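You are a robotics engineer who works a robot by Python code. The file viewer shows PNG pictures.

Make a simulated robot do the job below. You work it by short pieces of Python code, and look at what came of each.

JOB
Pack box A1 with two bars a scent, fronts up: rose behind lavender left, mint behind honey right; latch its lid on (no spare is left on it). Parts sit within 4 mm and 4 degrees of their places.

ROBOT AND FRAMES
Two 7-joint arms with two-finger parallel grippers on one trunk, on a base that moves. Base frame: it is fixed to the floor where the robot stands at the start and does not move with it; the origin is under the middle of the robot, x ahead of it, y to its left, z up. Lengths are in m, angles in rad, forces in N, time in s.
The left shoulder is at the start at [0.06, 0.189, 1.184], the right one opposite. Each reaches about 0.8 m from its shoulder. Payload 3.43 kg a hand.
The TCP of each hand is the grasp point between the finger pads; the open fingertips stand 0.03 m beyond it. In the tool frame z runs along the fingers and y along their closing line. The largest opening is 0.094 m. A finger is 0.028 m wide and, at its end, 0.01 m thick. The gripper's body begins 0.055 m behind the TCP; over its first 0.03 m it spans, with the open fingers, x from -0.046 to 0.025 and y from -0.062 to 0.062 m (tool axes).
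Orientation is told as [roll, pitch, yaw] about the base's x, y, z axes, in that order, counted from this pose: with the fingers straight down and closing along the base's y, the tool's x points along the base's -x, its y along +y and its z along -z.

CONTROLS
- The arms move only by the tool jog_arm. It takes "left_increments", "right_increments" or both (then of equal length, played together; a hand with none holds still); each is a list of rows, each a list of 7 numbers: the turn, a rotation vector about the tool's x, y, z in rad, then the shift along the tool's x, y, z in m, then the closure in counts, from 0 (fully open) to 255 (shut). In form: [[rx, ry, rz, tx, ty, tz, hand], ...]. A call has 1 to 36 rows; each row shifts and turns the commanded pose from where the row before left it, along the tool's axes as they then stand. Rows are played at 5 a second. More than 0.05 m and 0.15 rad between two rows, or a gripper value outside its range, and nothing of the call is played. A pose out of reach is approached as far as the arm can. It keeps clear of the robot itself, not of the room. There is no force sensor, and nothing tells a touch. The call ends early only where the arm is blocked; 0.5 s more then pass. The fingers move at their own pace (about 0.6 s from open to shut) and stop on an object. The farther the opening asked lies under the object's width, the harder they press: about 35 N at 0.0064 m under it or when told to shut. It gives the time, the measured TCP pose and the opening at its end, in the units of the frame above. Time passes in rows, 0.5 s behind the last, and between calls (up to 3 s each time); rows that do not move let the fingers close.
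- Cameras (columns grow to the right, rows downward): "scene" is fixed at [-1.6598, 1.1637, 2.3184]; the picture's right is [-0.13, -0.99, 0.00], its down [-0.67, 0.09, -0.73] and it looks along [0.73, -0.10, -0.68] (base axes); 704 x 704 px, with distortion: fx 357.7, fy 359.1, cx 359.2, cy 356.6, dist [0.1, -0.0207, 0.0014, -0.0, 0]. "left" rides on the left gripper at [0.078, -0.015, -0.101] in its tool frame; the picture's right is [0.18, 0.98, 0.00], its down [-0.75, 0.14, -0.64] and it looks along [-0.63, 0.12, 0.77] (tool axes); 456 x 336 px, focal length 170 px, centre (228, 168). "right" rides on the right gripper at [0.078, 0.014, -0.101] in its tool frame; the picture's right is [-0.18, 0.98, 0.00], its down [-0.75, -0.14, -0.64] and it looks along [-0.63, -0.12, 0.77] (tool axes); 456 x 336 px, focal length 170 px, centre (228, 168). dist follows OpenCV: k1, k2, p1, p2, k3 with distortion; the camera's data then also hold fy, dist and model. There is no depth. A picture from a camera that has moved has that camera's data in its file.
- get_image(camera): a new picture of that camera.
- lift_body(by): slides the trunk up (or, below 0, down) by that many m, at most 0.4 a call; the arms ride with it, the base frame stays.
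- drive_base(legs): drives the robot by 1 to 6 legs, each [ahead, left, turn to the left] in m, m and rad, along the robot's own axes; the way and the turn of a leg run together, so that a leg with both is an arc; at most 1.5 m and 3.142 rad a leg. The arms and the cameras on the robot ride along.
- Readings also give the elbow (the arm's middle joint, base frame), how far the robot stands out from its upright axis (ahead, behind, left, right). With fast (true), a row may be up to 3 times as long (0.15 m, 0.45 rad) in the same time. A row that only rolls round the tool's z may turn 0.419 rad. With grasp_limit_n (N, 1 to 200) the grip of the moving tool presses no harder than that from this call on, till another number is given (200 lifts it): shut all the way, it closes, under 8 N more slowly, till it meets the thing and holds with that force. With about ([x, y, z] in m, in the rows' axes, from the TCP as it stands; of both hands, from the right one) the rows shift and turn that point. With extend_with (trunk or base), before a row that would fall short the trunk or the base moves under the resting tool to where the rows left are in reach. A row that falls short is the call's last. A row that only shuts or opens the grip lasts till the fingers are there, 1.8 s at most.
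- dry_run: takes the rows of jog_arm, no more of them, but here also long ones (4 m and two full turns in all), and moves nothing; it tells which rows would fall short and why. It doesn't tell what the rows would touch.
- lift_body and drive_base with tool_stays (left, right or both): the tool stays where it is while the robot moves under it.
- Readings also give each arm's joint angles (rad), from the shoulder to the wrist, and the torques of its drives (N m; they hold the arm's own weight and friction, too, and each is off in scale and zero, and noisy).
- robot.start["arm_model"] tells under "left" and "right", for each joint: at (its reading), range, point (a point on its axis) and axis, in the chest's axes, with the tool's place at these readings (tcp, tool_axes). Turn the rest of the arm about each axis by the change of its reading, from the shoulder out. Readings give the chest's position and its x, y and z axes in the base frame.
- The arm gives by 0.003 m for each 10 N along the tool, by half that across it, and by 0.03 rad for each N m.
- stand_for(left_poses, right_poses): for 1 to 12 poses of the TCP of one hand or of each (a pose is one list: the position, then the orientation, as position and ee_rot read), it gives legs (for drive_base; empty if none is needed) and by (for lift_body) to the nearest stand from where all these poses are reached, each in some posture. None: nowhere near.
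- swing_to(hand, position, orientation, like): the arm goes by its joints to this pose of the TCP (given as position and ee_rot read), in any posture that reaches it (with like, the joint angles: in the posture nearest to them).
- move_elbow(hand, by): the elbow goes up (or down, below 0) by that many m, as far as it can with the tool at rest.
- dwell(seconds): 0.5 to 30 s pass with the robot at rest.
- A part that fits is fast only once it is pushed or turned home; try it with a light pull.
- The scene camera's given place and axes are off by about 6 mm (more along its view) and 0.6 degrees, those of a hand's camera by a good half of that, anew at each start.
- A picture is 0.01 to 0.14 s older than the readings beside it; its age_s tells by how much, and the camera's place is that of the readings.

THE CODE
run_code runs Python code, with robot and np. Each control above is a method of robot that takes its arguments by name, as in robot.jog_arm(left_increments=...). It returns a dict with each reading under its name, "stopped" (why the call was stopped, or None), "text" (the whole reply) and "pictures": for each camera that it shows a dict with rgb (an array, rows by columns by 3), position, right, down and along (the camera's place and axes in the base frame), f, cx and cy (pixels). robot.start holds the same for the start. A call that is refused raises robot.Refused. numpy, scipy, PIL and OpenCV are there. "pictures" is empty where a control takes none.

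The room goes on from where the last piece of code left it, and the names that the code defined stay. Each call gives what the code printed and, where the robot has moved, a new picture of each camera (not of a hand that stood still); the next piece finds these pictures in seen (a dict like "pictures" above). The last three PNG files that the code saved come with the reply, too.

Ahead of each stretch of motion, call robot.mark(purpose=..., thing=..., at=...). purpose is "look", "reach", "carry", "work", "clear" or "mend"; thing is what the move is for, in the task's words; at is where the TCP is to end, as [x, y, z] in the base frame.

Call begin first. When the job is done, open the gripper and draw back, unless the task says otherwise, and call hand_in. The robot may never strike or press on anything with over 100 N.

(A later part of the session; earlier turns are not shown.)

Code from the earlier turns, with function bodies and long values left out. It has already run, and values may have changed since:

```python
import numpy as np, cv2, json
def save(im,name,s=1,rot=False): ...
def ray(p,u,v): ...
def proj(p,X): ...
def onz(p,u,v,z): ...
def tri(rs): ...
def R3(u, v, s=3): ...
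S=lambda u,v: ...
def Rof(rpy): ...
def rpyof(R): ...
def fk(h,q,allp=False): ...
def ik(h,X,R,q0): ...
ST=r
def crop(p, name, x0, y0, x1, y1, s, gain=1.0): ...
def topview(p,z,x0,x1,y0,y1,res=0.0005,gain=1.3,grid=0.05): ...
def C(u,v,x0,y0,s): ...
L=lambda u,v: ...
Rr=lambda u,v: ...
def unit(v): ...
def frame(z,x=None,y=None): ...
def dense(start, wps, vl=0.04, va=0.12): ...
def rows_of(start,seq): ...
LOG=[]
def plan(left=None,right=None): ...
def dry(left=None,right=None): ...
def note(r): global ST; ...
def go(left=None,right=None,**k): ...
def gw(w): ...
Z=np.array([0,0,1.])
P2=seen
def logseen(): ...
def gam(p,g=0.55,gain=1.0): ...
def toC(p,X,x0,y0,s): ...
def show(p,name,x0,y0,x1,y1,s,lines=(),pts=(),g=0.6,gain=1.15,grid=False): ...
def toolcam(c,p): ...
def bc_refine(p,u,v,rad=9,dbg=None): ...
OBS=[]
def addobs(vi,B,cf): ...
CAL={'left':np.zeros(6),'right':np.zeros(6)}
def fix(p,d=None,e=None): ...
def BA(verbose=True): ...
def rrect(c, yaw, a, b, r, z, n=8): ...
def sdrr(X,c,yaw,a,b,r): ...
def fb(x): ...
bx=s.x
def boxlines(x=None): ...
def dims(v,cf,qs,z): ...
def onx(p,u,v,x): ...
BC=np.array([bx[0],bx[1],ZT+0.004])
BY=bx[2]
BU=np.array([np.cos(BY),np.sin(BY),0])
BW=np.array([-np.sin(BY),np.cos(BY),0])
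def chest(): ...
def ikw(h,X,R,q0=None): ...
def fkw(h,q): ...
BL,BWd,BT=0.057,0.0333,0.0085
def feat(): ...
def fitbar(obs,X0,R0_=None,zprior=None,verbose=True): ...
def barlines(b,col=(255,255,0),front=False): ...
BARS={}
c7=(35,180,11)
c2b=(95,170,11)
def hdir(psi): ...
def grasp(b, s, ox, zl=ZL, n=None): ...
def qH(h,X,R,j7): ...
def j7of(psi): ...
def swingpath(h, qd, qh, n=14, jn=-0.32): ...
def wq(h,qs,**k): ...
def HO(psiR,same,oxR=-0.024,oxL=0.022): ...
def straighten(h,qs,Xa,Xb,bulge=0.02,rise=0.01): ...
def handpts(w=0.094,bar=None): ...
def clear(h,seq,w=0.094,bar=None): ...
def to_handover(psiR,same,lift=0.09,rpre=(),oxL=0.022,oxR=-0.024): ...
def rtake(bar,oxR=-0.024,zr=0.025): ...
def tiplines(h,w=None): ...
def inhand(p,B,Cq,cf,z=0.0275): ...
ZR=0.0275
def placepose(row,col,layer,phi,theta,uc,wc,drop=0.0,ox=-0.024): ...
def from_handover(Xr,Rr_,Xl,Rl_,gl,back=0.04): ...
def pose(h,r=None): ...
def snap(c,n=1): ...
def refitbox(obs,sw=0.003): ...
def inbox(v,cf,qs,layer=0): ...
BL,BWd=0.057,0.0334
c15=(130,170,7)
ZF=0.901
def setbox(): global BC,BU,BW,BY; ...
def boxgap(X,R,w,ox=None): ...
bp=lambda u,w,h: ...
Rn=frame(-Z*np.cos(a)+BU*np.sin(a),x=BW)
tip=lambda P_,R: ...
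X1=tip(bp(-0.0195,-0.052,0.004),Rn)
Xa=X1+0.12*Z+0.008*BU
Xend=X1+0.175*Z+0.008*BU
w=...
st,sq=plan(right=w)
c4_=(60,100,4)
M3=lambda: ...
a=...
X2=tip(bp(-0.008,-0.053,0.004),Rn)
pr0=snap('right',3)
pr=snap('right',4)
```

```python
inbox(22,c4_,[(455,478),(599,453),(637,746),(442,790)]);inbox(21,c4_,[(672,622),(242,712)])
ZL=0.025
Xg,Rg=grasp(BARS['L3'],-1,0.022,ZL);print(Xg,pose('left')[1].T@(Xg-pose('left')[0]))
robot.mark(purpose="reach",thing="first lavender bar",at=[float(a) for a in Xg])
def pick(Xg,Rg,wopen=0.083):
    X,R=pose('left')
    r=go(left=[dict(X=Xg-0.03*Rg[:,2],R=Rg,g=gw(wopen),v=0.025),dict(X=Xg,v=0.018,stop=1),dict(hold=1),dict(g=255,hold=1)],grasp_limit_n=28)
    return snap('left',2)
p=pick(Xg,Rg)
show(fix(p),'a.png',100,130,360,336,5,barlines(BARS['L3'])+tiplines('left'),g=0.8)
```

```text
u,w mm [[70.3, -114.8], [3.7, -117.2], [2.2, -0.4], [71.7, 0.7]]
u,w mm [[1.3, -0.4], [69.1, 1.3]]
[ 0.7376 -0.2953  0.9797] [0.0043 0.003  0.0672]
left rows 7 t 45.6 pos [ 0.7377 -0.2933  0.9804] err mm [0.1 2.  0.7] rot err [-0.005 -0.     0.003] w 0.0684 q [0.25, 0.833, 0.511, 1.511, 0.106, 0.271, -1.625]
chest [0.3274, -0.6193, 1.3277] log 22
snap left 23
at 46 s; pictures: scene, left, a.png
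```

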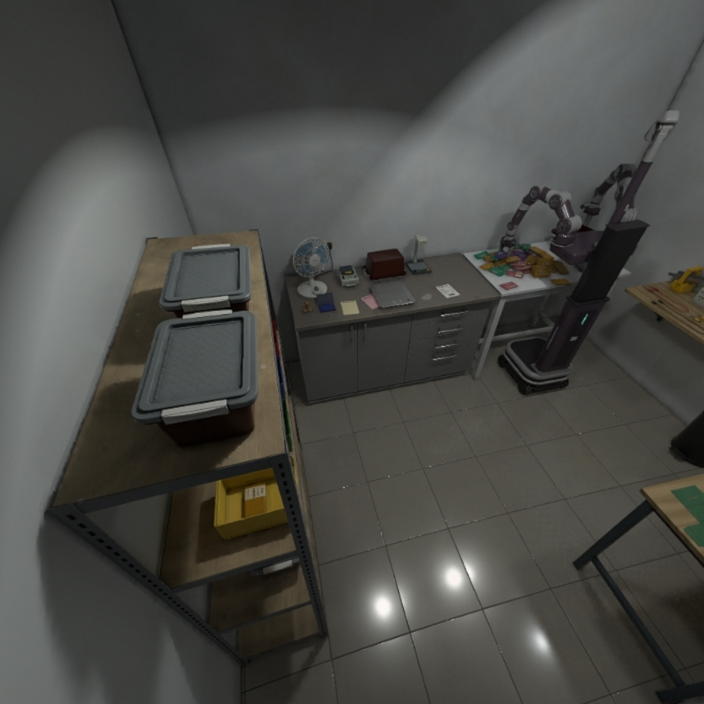

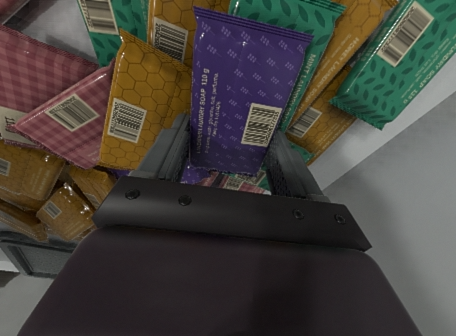

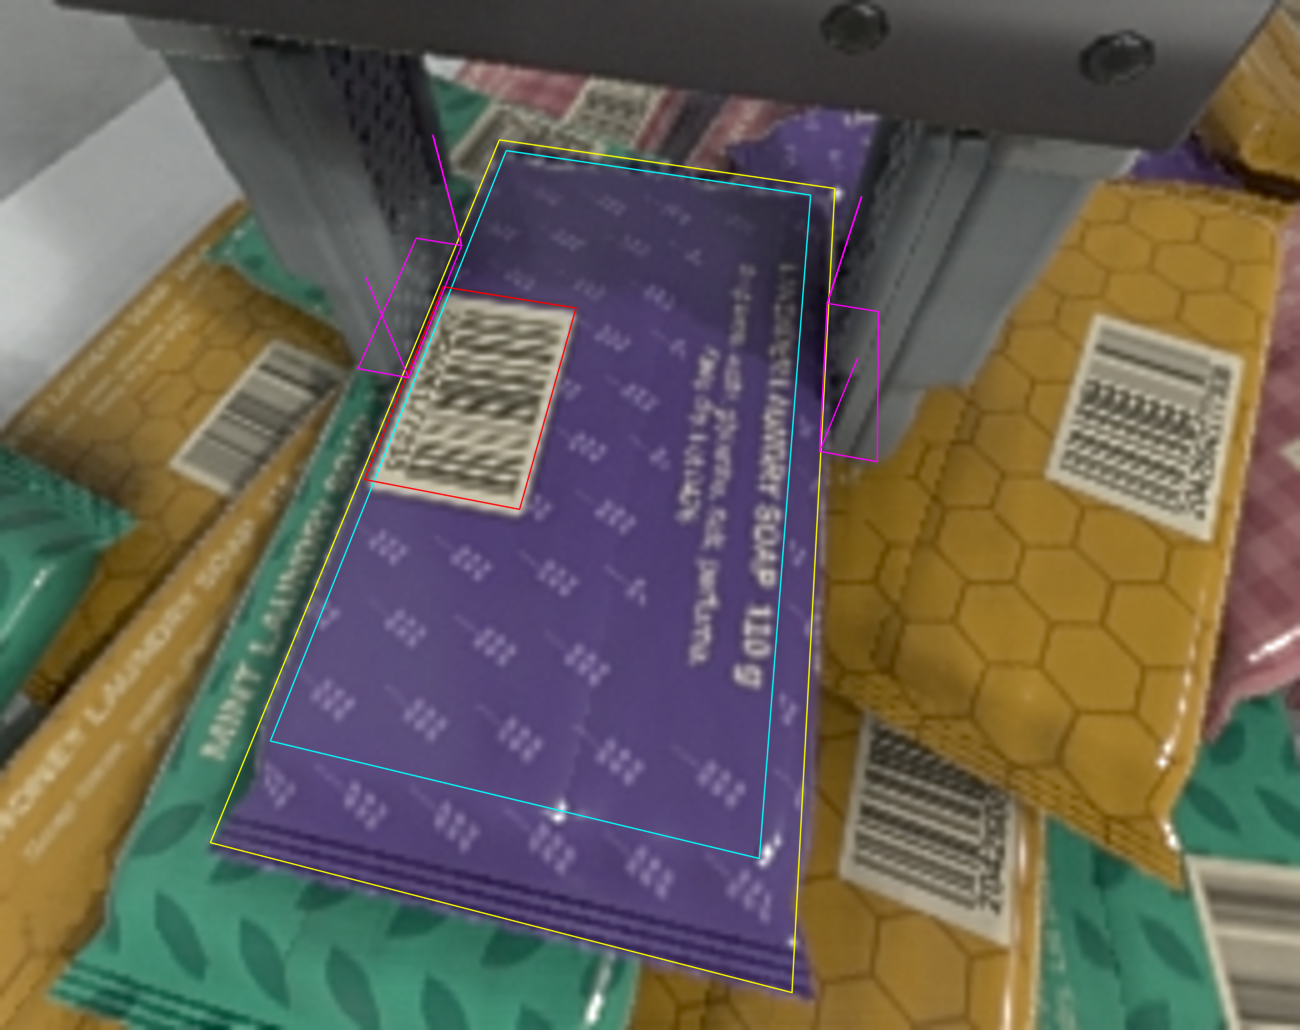

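```python
def inleft(v,d,cf=(100,130,5),b0=None,ox=0.022,s=-1):
    tc_=fix(toolcam('left',LOG[v]));R00=np.diag([s*1.,-s*1.,-1.])
    return fitbar([(tc_,cf,d)],[ox,0,0.025],R00)
bl=inleft(23,dict(A=(212,845),B=(497,143),C=(838,192),D=(812,1000),a=(371,485),b=(447,292),c=(577,310),d=(522,515)))
def meet(psi,same,oxL=0.022,rpre=(),name=''):
    wl,wr,qs,qr=to_handover(np.radians(psi),same,oxL=oxL,rpre=rpre)
    st,sq=plan(left=wl,right=wr)
    cl=clear('left',sq['left'],bar=oxL if same else -oxL);cr=clear('right',sq['right'])
    print('left min z',cl[4:,0].min().round(3),'over box',cl[:,1].min().round(3),'right min z over box',cr[:,1].min().round(3),'depth',max(cl[:,2].max(),cr[:,2].max()).round(3))
    r=dry(left=wl,right=wr);assert 'every row' in r['text'];assert cl[:,1].min()>1.05 and cr[len(rpre)*3:,1].min()>1.05
    robot.mark(purpose="carry",thing=name+", to the right hand to turn it front up",at=[float(a) for a in wl[-1]['X']])
    r=go(left=wl,right=wr)
    return snap('left',2),snap('right',2)
pl,pr=meet(-110,True,name='first lavender bar')
def barnow(bl):
    X,R=pose('left');return X+R@bl[0],R@bl[1]
bar=barnow(bl)
show(fix(pl),'a.png',100,130,360,336,5,barlines(bar),g=0.8)
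show(fix(pr),'b.png',100,130,360,336,5,barlines(bar,front=True)+tiplines('left'),g=0.8)
```

```text
c [ 0.0202 -0.0005  0.0232] x [-1.     0.004  0.013] y [0.004 1.    0.014] n [-0.013  0.014 -1.   ] sd [0.3 0.3 0.8] [1.3 0.9 0.5] res 1.5 0.77
left min z 1.044 over box 9.0 right min z over box 1.075 depth 0.515
rows [24, 24]
every row is in reach
left rows 24 t 51.6 pos [ 0.721  -0.5576  1.1654] err mm [-2.4 -4.5  7.9] rot err [0.577 0.019 0.165] w 0.0002 q [-0.002, 0.515, 0.483, 1.995, 1.676, 0.981, -1.85]
right rows 24 t 51.6 pos [ 0.6929 -0.6561  1.1413] err mm [ 1.9  1.6 -0.5] rot err [-0.003  0.004 -0.004] w 0.0864 q [0.298, 0.826, 0.784, 1.522, -1.864, -1.573, 1.236]
chest [0.3283, -0.6197, 1.3444] log 23
snap left 24
snap right 25
at 52 s; pictures: scene, right, left, a.png, b.png
```

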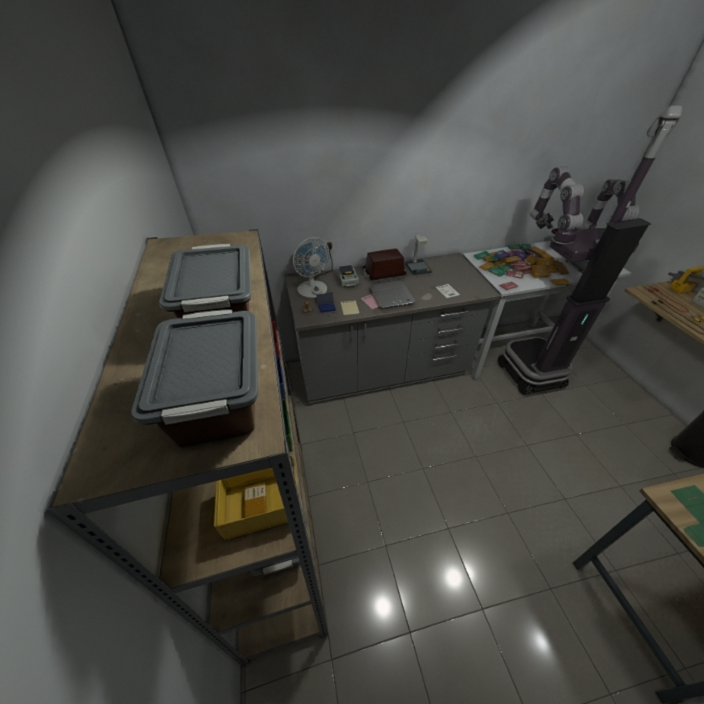

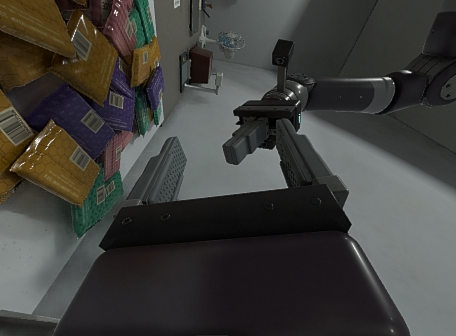

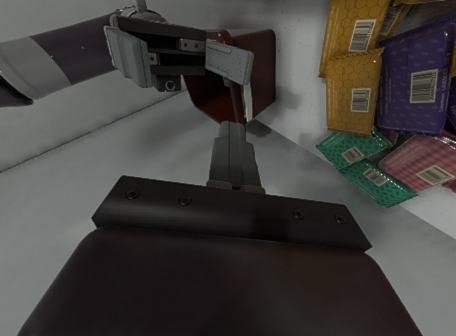

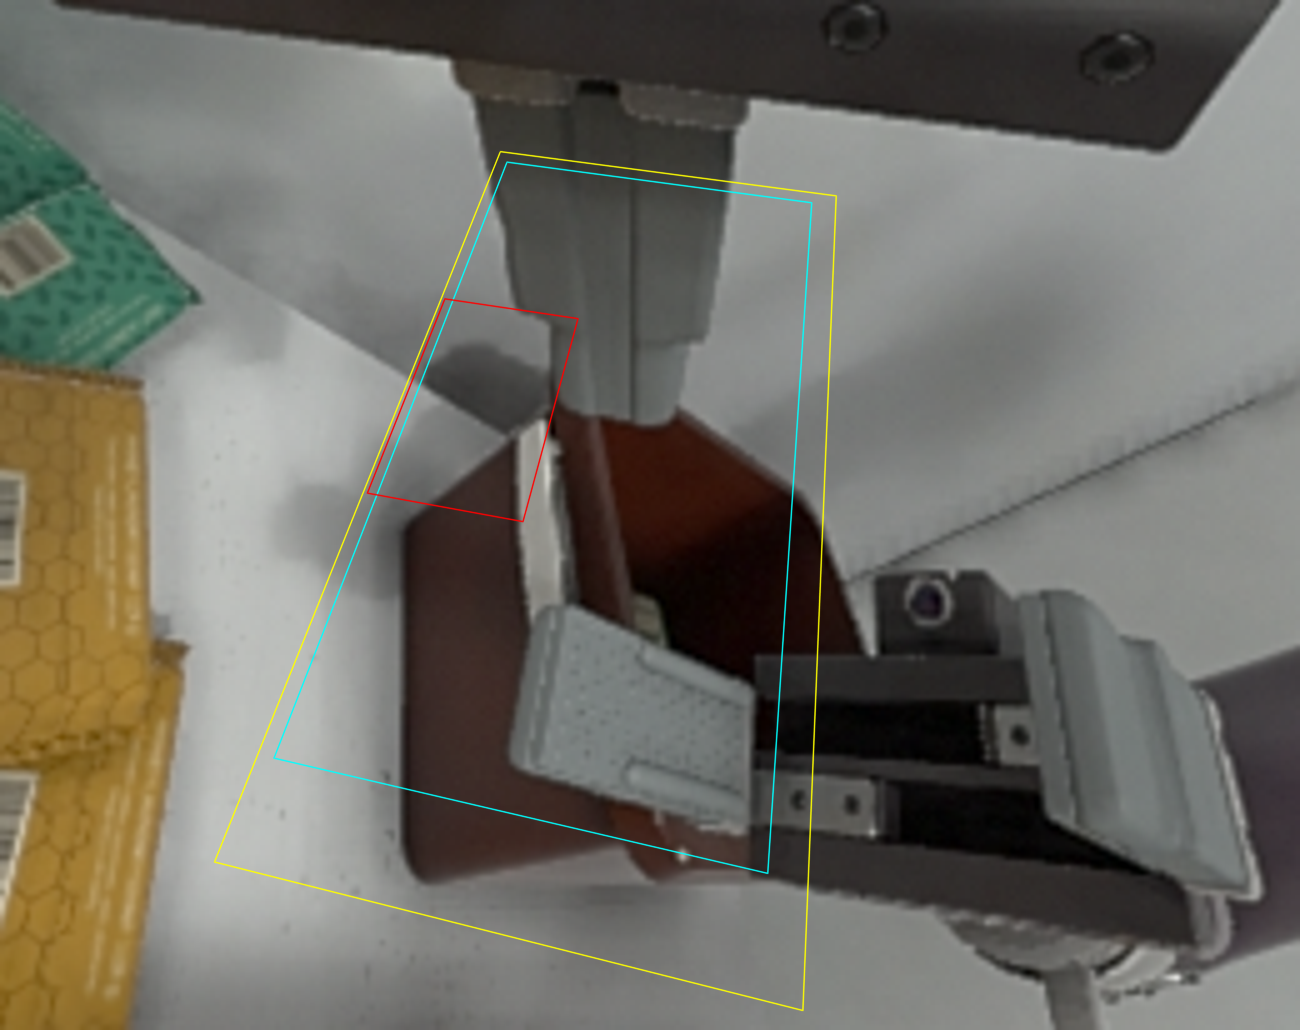

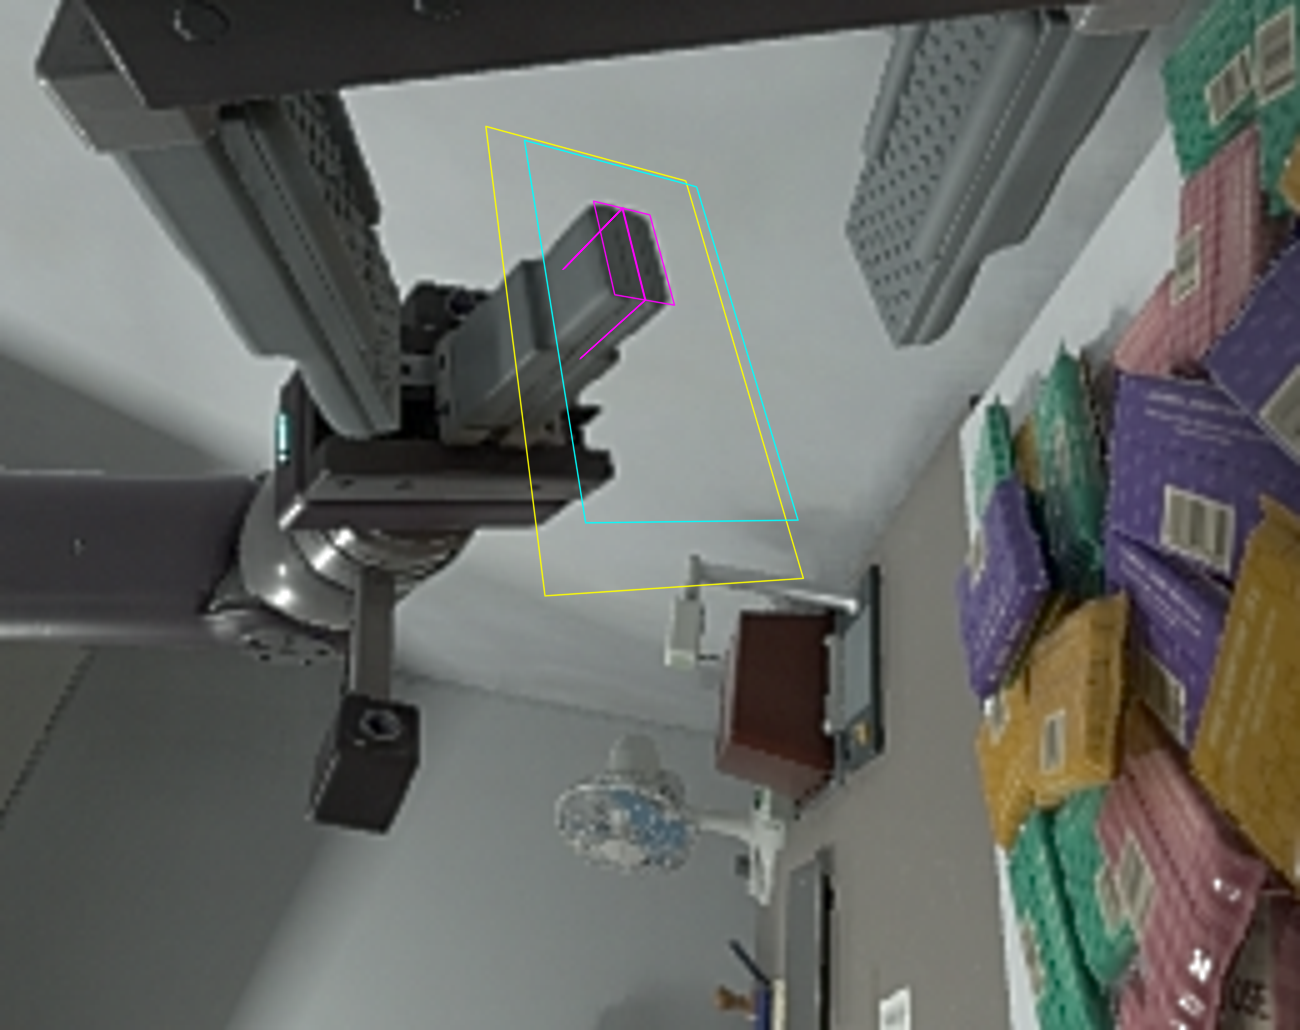

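```python
print(ST['text'])
ls=barlines(BARS['L3'])+barlines(BARS['H2'])+barlines(BARS['R3'])
show(fix(LOG[25]),'a.png',270,170,400,336,8,ls,g=0.7)
ps=snap('scene',6)
save(ps['rgb'][235:300,465:575],'b.png',12)
save(P2['scene']['rgb'][235:300,465:575],'c.png',12)
st,sq=plan(left=[dict(hold=1)])
```

```text
time: 51.6
left_position: [0.721, -0.5576, 1.1654]
left_ee_rot: [-0.953, -0.376, 0.05]
left_gripper_width: 0.0002
left_joint angles: [-0.002, 0.515, 0.483, 1.995, 1.676, 0.981, -1.85]
left_joint torques: [-0.43, -11.1, -6.98, -2.06, 0.05, 0.73, 0.04]
left_elbow: [0.593, -0.4, 1.54]
right_position: [0.6929, -0.6561, 1.1413]
right_ee_rot: [1.568, -0.345, 0.103]
right_gripper_width: 0.0864
right_joint angles: [0.298, 0.826, 0.784, 1.522, -1.864, -1.573, 1.236]
right_joint torques: [0.21, -10.18, -7.34, -0.4, -0.01, -1.07, -0.03]
right_elbow: [0.6753, -0.8524, 1.4116]
left joints allow a turn about the tool's z of: [4.538, -1.745]
right joints allow a turn about the tool's z of: [1.745, -4.538]
trunk travel left (down, up): [-0.897, 0.093]
robot x, y, heading: [0.3235, -0.619, 0.113]
stands out: [0.439, 0.258, 0.265, 0.332]
chest position: [0.3283, -0.6197, 1.3444]
chest axes: [[0.9942, 0.1078, -0.0017], [-0.1078, 0.9942, 0.0003], [0.0018, -0.0001, 1.0]]
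snap scene 26
at 52 s; pictures: a.png, b.png, c.png
```

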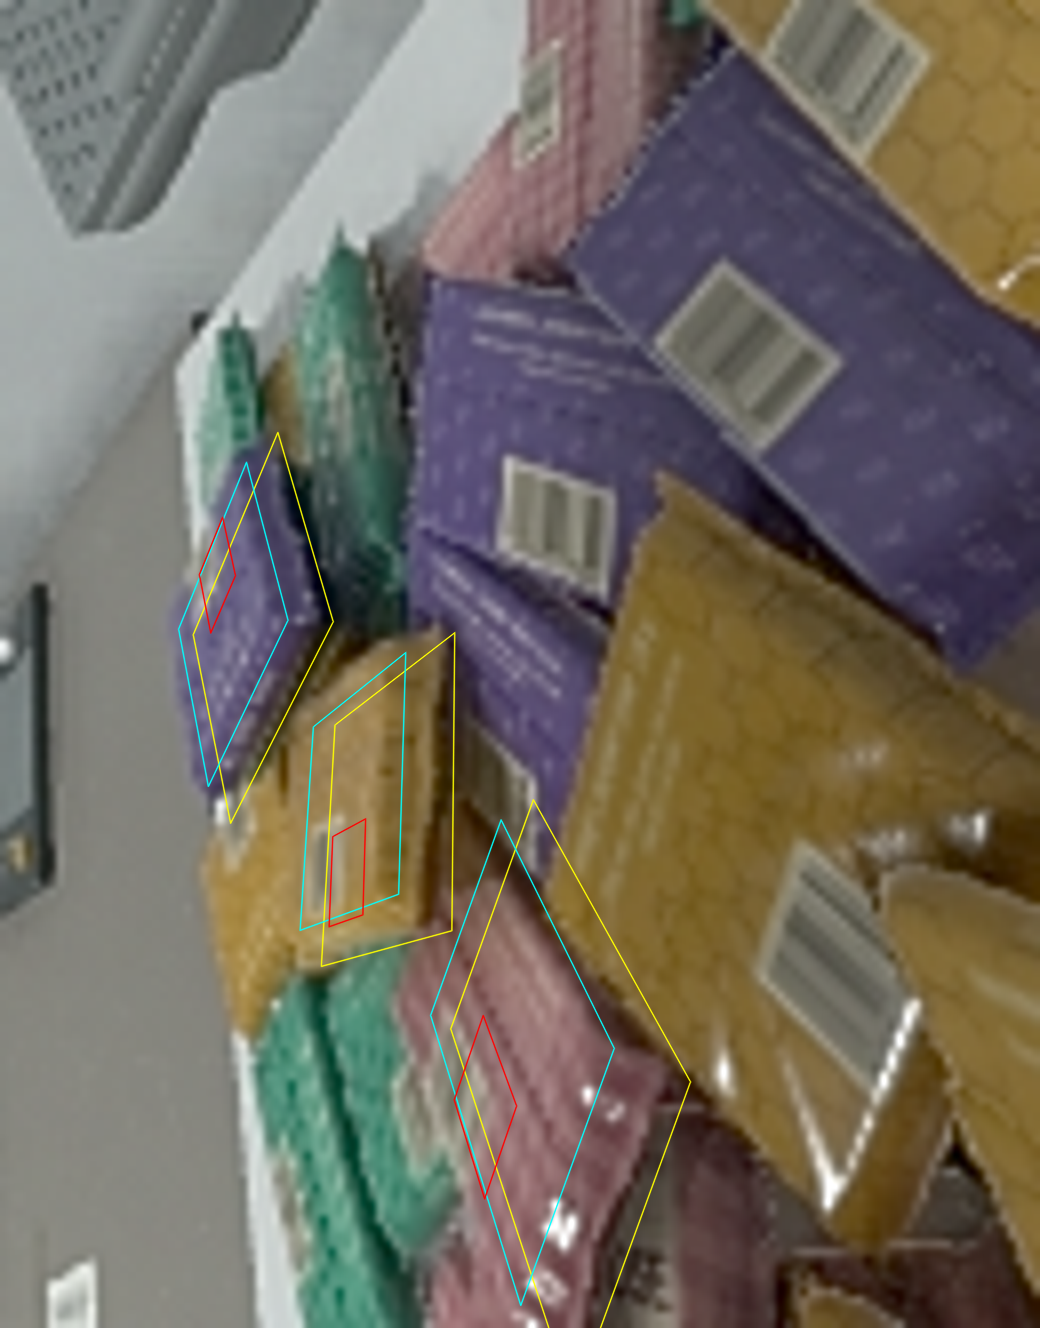

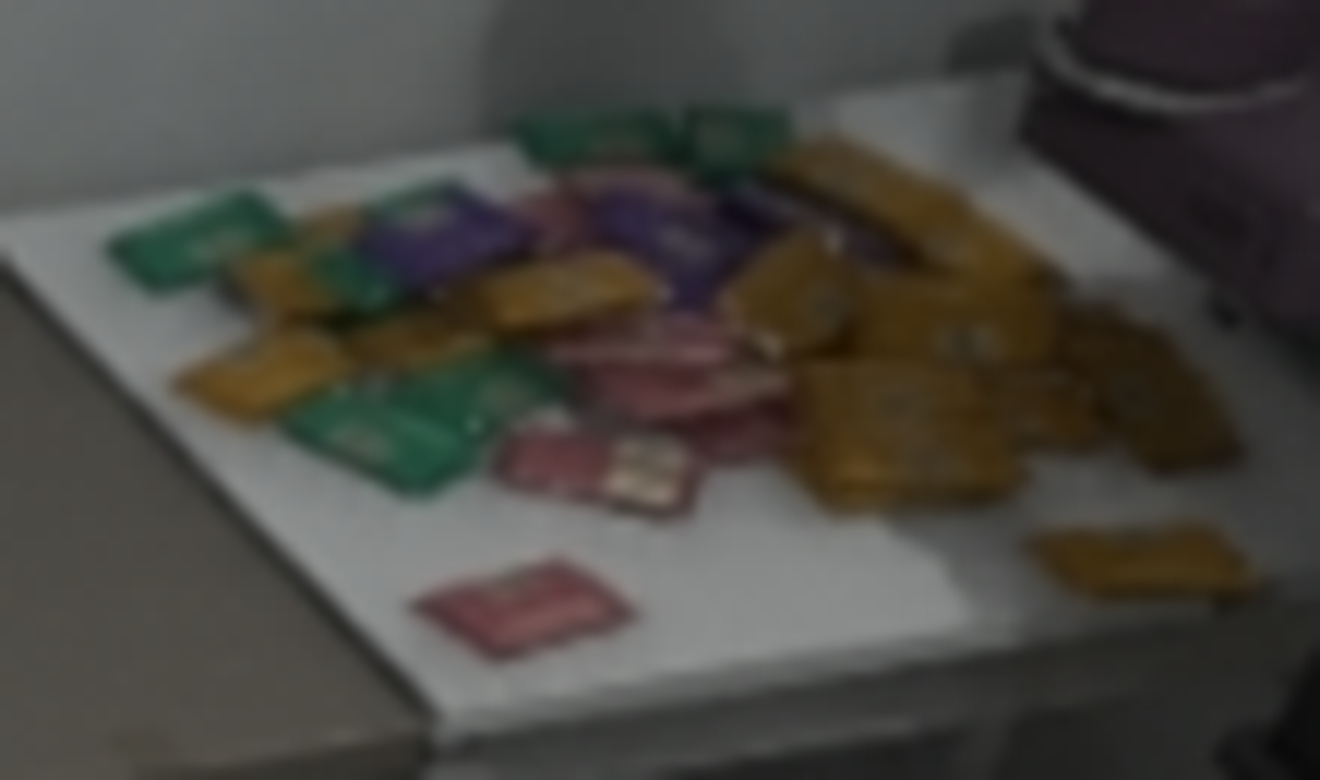

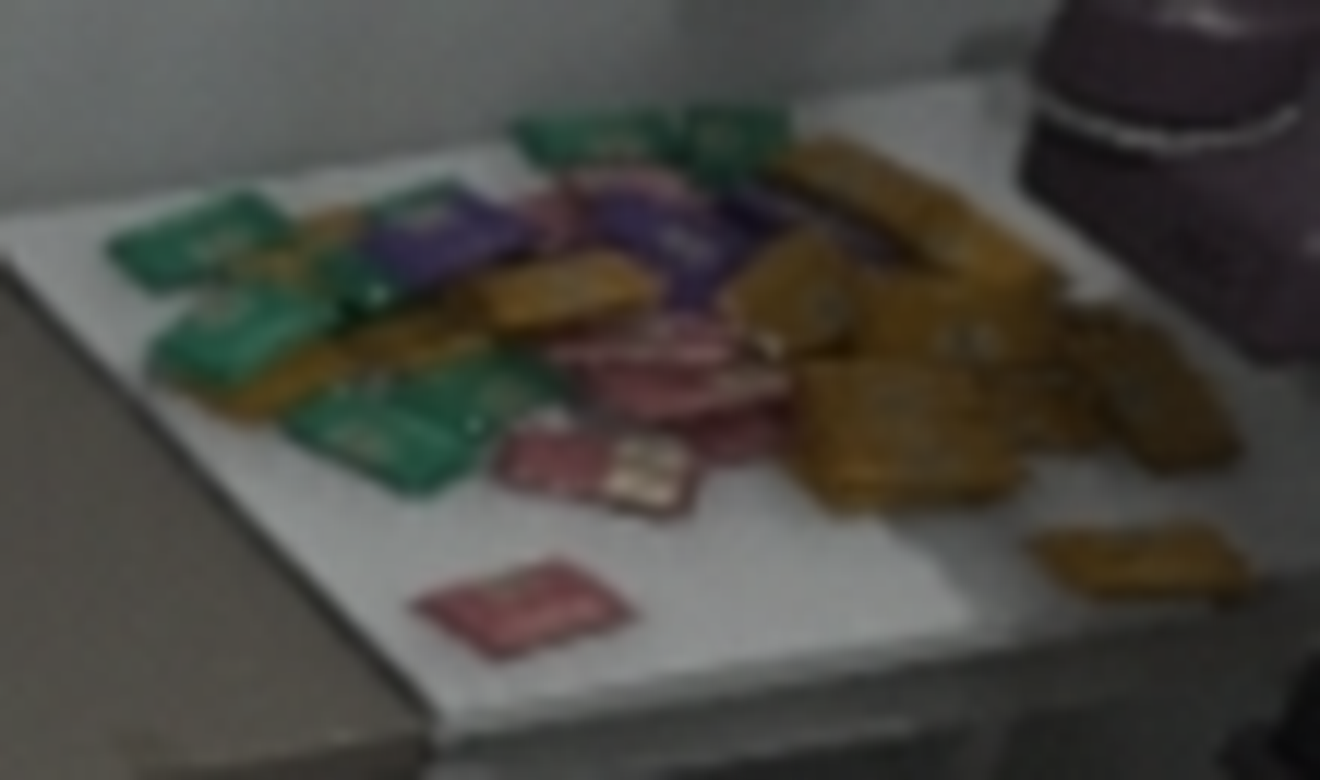

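```python
for nm,d,ox in(('M1',dict(a=(463,243),b=(520,114),c=(628,127),d=(592,265),A=(352,493),D=(823,595)),-0.022),):
    inleft(10,d,ox=ox)
Xg,Rg=grasp(BARS['L3'],-1,0.018,ZL);Xh=Xg-0.085*Rg[:,2]
q,e=ikw('left',Xh,Rg,[0.225,0.656,0.471,1.676,0.03,0.293,-1.536]);print(q,e)
q0=np.array(ST['left_joint angles'])
for s in np.linspace(0,1,8):
    X,R,_=fkw('left',q0+(q-q0)*s);print(X.round(3),clear('left',[(X,R,0)],0.0).round(3))
robot.mark(purpose="mend",thing="first lavender bar, left behind on the heap",at=[float(a) for a in Xh])
r=robot.swing_to(hand='left',position=[float(a) for a in Xh],orientation=[float(a) for a in rpyof(Rg)],like=[float(a) for a in q]);note(r)
print(r['text'])
p=snap('left',3)
show(fix(p),'a.png',130,170,330,336,7,barlines(BARS['L3'])+barlines(BARS['H2']),g=0.8)
```

```text
c [-0.0202 -0.0009  0.0222] x [-1.    -0.01   0.025] y [-0.01   1.     0.007] n [-0.025  0.006 -1.   ] sd [0.7 0.5 1.2] [2.1 1.1 0.7] res 1.5 0.56
[ 0.2556  0.6673  0.4468  1.6471  0.0677  0.3663 -1.5942] 1.7467918517934146e-06
[ 0.722 -0.557  1.167] [[1.138 9.    0.415]]
[ 0.707 -0.536  1.145] [[1.115 9.    0.417]]
[ 0.696 -0.506  1.124] [[1.092 9.    0.423]]
[ 0.691 -0.469  1.105] [[1.071 9.    0.433]]
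[ 0.693 -0.426  1.088] [[1.054 9.    0.443]]
[ 0.701 -0.38   1.075] [[1.042 9.    0.454]]
[ 0.715 -0.334  1.068] [[1.035 9.    0.465]]
[ 0.734 -0.29   1.065] [[1.034 9.    0.477]]
time: 54.6
left_position: [0.7343, -0.2895, 1.0656]
left_ee_rot: [0.014, -0.028, -1.162]
left_gripper_width: 0.0002
left_joint angles: [0.258, 1.033, -0.475, 2.176, 0.072, 0.391, -1.595]
left_joint torques: [-0.8, -12.66, -6.16, -2.22, 0.03, 0.0, -0.05]
left_elbow: [0.5995, -0.3381, 1.5051]
right_position: [0.6927, -0.6564, 1.1434]
right_ee_rot: [1.566, -0.343, 0.104]
right_gripper_width: 0.0864
right_joint angles: [0.3, 0.785, 0.611, 1.737, -1.864, -1.569, 1.232]
right_joint torques: [-0.14, -8.66, -6.71, -0.39, -0.03, -0.96, 0.01]
right_elbow: [0.6733, -0.8525, 1.4138]
trunk travel left (down, up): [-0.897, 0.093]
robot x, y, heading: [0.3235, -0.619, 0.113]
stands out: [0.494, 0.258, 0.383, 0.332]
chest position: [0.3271, -0.6179, 1.3087]
chest axes: [[0.9942, 0.1078, -0.0016], [-0.1078, 0.9942, -0.0003], [0.0015, 0.0005, 1.0]]
snap left 27
at 55 s; pictures: scene, left, a.png
```

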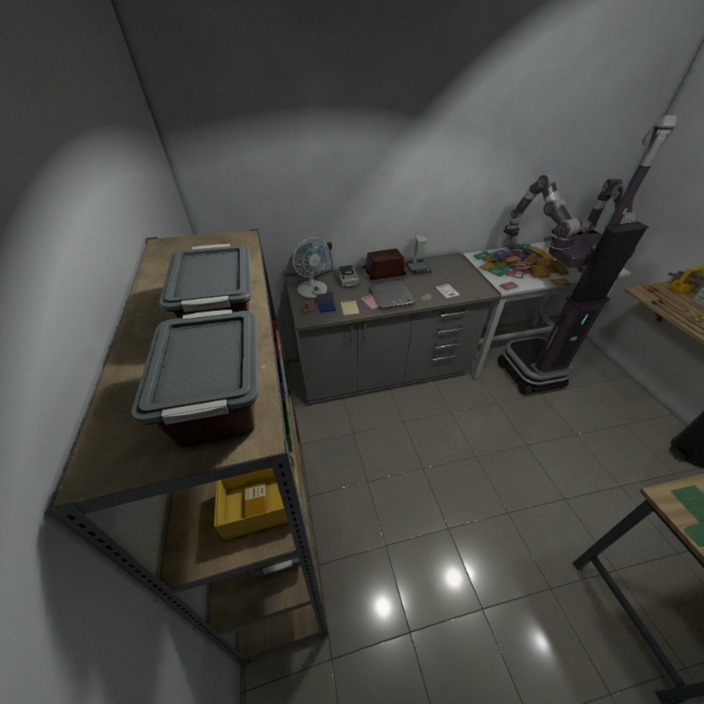

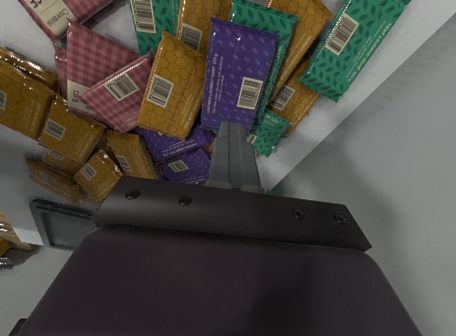

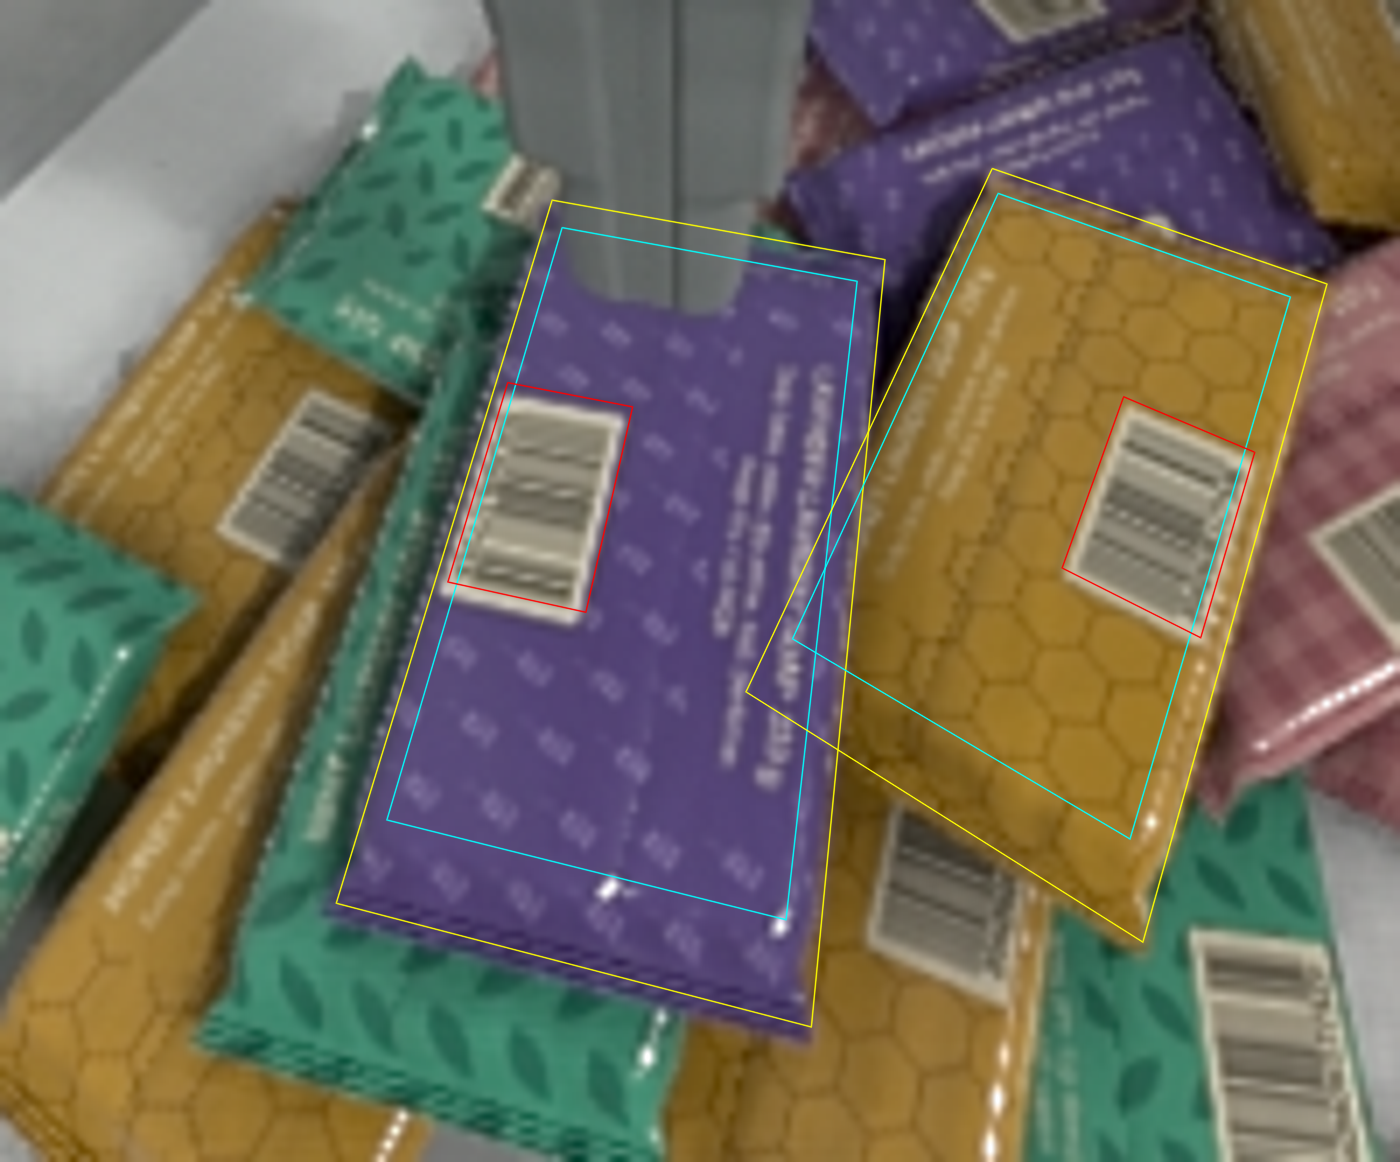

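```python
show(fix(LOG[24]),'a.png',0,130,150,336,6,g=0.7)
show(fix(LOG[11]),'b.png',230,130,456,320,6,g=0.7)
show(fix(LOG[8]),'c.png',150,120,456,300,5,g=0.7)
```

```text
at 55 s; pictures: a.png, b.png, c.png
```

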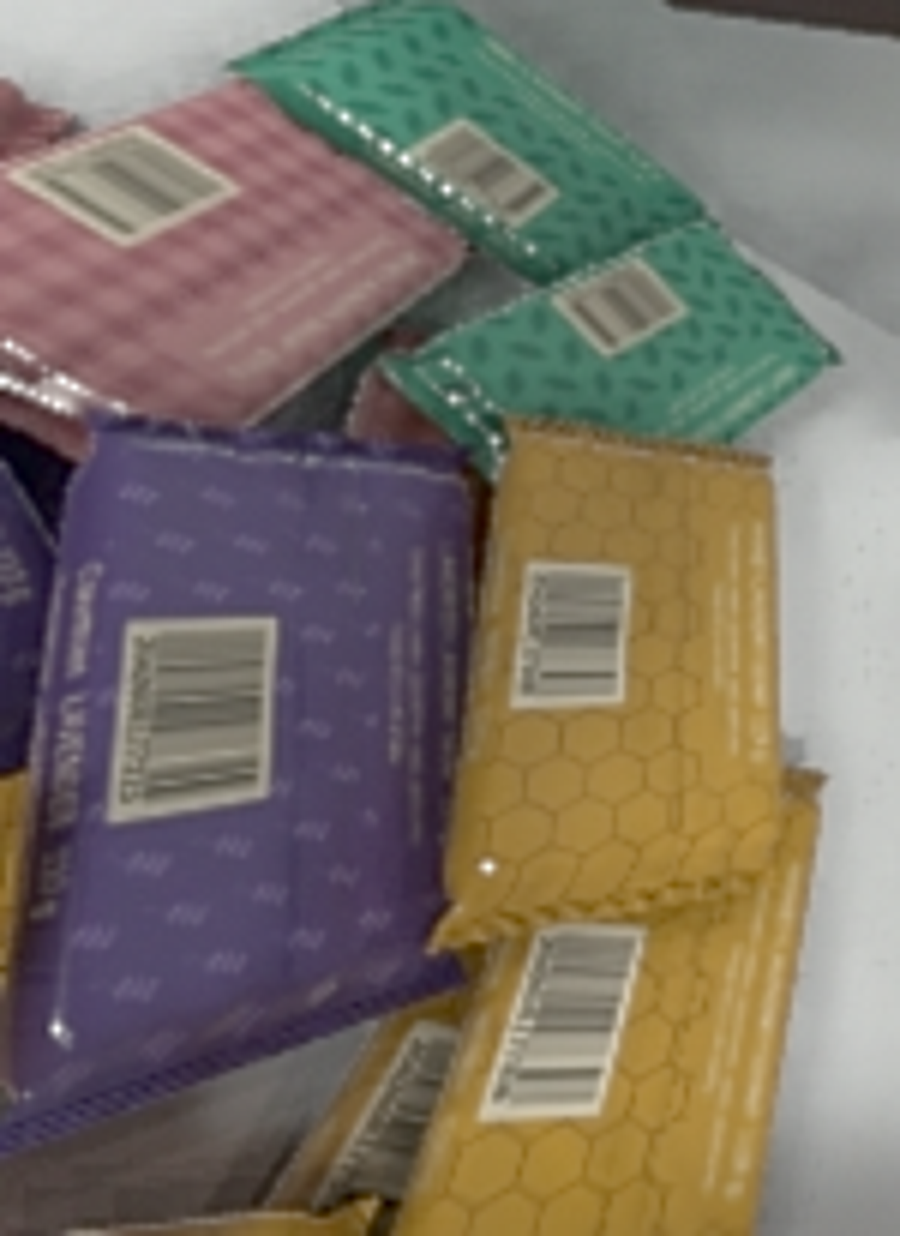

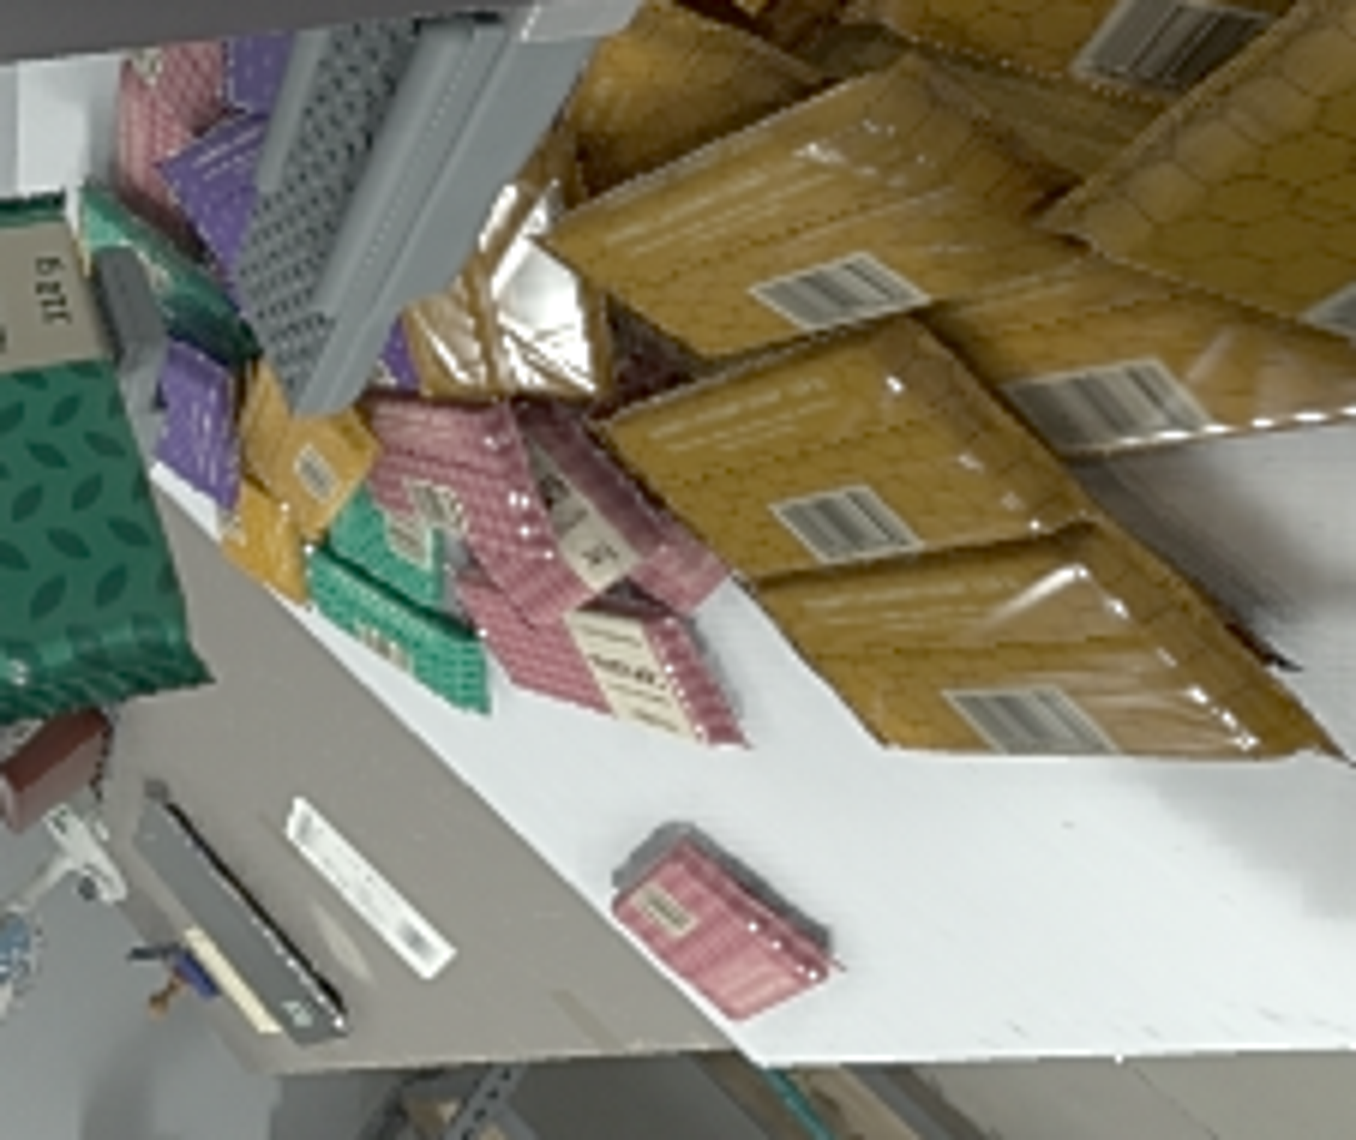

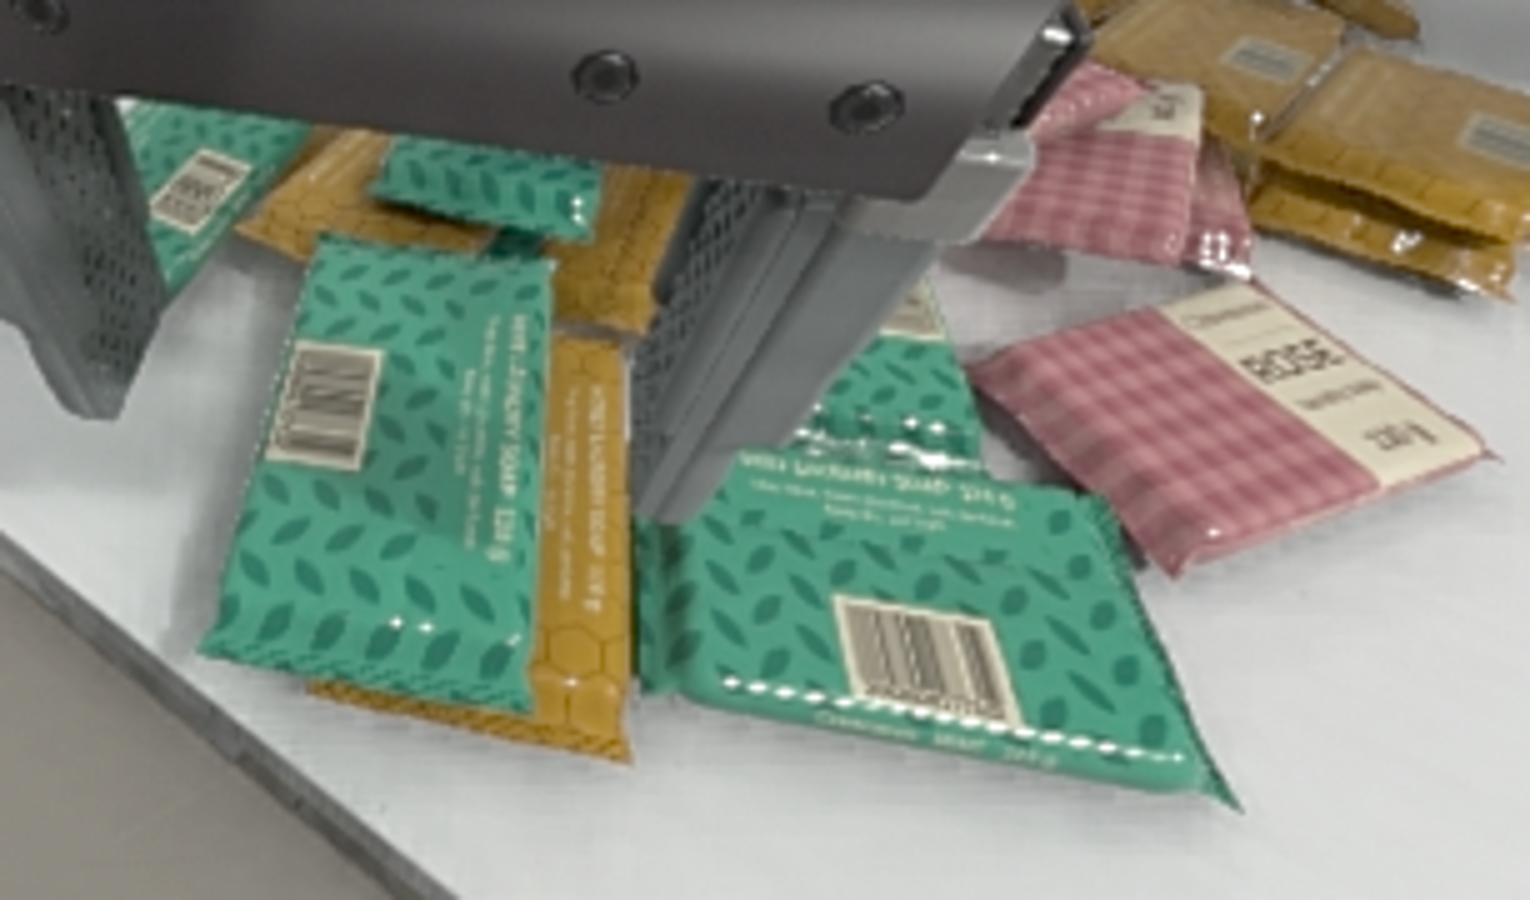

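```python
addobs(24,dict(H5=(573,636),L2=(198,711),M5=(620,304),M4=(487,173),Rb2=(130,183),cM5=(843,363),cH5=(775,458),cH7=(828,775)),(0,130,6))
addobs(11,dict(H4=(838,294),H8=(845,526),H9=(1108,405),R2=(662,907),cR1=(752,746),cM2=(487,716),H2=(313,472),R3=(437,505),H10=(1030,722)),(230,130,6))
addobs(8,dict(cM2=(1242,810),cR1=(1505,460),M2=(925,659),H8=(1263,60),M6=(200,190)),(150,120,5))
addobs(25,dict(L1=(557,523),L2=(748,357),H6=(840,965),H5=(848,75),Rb2=(537,108),H2D=(440,625)),(270,170,8))
addobs(15,dict(H2a=(1296,445),H2b=(1238,652),H2c=(1083,577),H2d=(1150,385),H2B=(1188,1010),H2A=(1368,245),H2D=(1000,140),M7c=(1230,965),Hx1=(868,997),Hx2=(1025,1063),Hf1=(162,545),Hf2=(265,392),cM8=(117,1130),cM6=(137,620),H2=(1192,513)),c15)
addobs(27,dict(H2a=(1251,455),H2b=(1196,642),H2c=(1064,573),H2d=(1126,403),H2B=(1141,950),H2A=(1325,288),H2D=(990,172),M7c=(1188,928),Hx1=(866,945),Hx2=(1005,1005),Hf1=(218,530),Hf2=(313,390),cM8=(190,1045),cM6=(205,600),H2=(1159,517)),c15)
addobs(23,dict(H2a=(1245,355),H2b=(1210,541),H2c=(1045,475),H2d=(1097,313),H2B=(1185,890),M7c=(1185,855),Hx1=(838,878),Hx2=(1008,947),Hf1=(170,465),Hf2=(272,340),cM8=(48,995),cM6=(135,520)),(100,130,5))
addobs(7,dict(H2a=(1025,1070),H2b=(888,1022),H2c=(965,908),H2d=(1097,942),H2A=(1205,1152),H2B=(728,1003),H2D=(1402,800),M7c=(812,1122)),c7)
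addobs(2,dict(H2A=(1095,655),H2B=(660,570),H2D=(1190,425),H2c=(845,488),H2d=(962,508),M7c=(703,675)),c2b)
OBS[:]=[o for o in OBS if not o[1].startswith('lat')]
CAL0={k:v.copy() for k,v in CAL.items()}
PT=BA()
d=lambda a,b:round(np.linalg.norm(PT[a]-PT[b])*1000,1)
print('barcode',d('H2a','H2b'),d('H2c','H2d'),d('H2a','H2d'),d('H2b','H2c'),'bar',d('H2A','H2B'),d('H2A','H2D'))
n=unit(np.cross(PT['H2B']-PT['H2A'],PT['H2A']-PT['H2D']));print(n,[round((PT[k]-PT['H2A'])@n*1000,1) for k in('H2a','H2b','H2c','H2d','H2')])
for k in('H1','H2','R2','M2','M7','H9','Rb1','cM2','cR1','tab','cM8','L2','H5','R3'):print(k,PT[k])
```

```text
rms 0.6949257189818658 
left [-1.4732  4.3225  0.5294 -6.0104 -0.5845 -3.0792] [0.2827 0.5311 0.5757 1.7024 1.2027 1.2171] 
right [ 1.2023  1.4379 -5.9276  0.3045 -0.2553 -8.8496] [0.2842 0.5415 0.6153 1.4877 1.2365 1.1689] 
g [ 0.0234  0.0398  0.0218 -0.0647  0.0137  0.0476  0.0288]
out [25, 'H5'] [0.1047 1.2437]
tool res [-0.1 -0.2 -0.4 -0.8  0.1  0.3 -0.4  1.2 -0.3 -3.7 -0.3  2.2  1.2 -1.2 -0.6  1.7  0.2 -1.  -0.1 -0.5 -0.1 -0.3 -0.2 -0.4 -0.9 -0.2  0.1  0.4  1.2  2.4  0.3
 -1.3  0.7  0.6 -0.  -0.2  0.5  0.6 -2.4  0.1 -0.  -1.5]
barcode 32.7 32.0 21.8 21.8 bar 114.7 66.8
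[0.2009 0.1183 0.9724] [np.float64(6.8), np.float64(6.9), np.float64(7.9), np.float64(8.4), np.float64(7.3)]
H1 [ 0.4014 -0.5609  0.9167]
H2 [ 0.6602 -0.3257  0.9552]
R2 [ 0.4083 -0.1844  0.9139]
M2 [ 0.5731 -0.1666  0.9163]
M7 [ 0.6112 -0.2733  0.9142]
H9 [ 0.5354 -0.556   0.9142]
Rb1 [ 0.7998 -0.3725  0.9112]
cM2 [ 0.5161 -0.1826  0.9075]
cR1 [ 0.4699 -0.3267  0.9063]
tab [ 0.4244 -1.1039  0.8956]
cM8 [ 0.748  -0.1859  0.9398]
L2 [ 0.741  -0.5152  0.9434]
H5 [ 0.7775 -0.5621  0.946 ]
R3 [ 0.6163 -0.3529  0.9408]
at 55 s; pictures: none, as the robot has not moved
```

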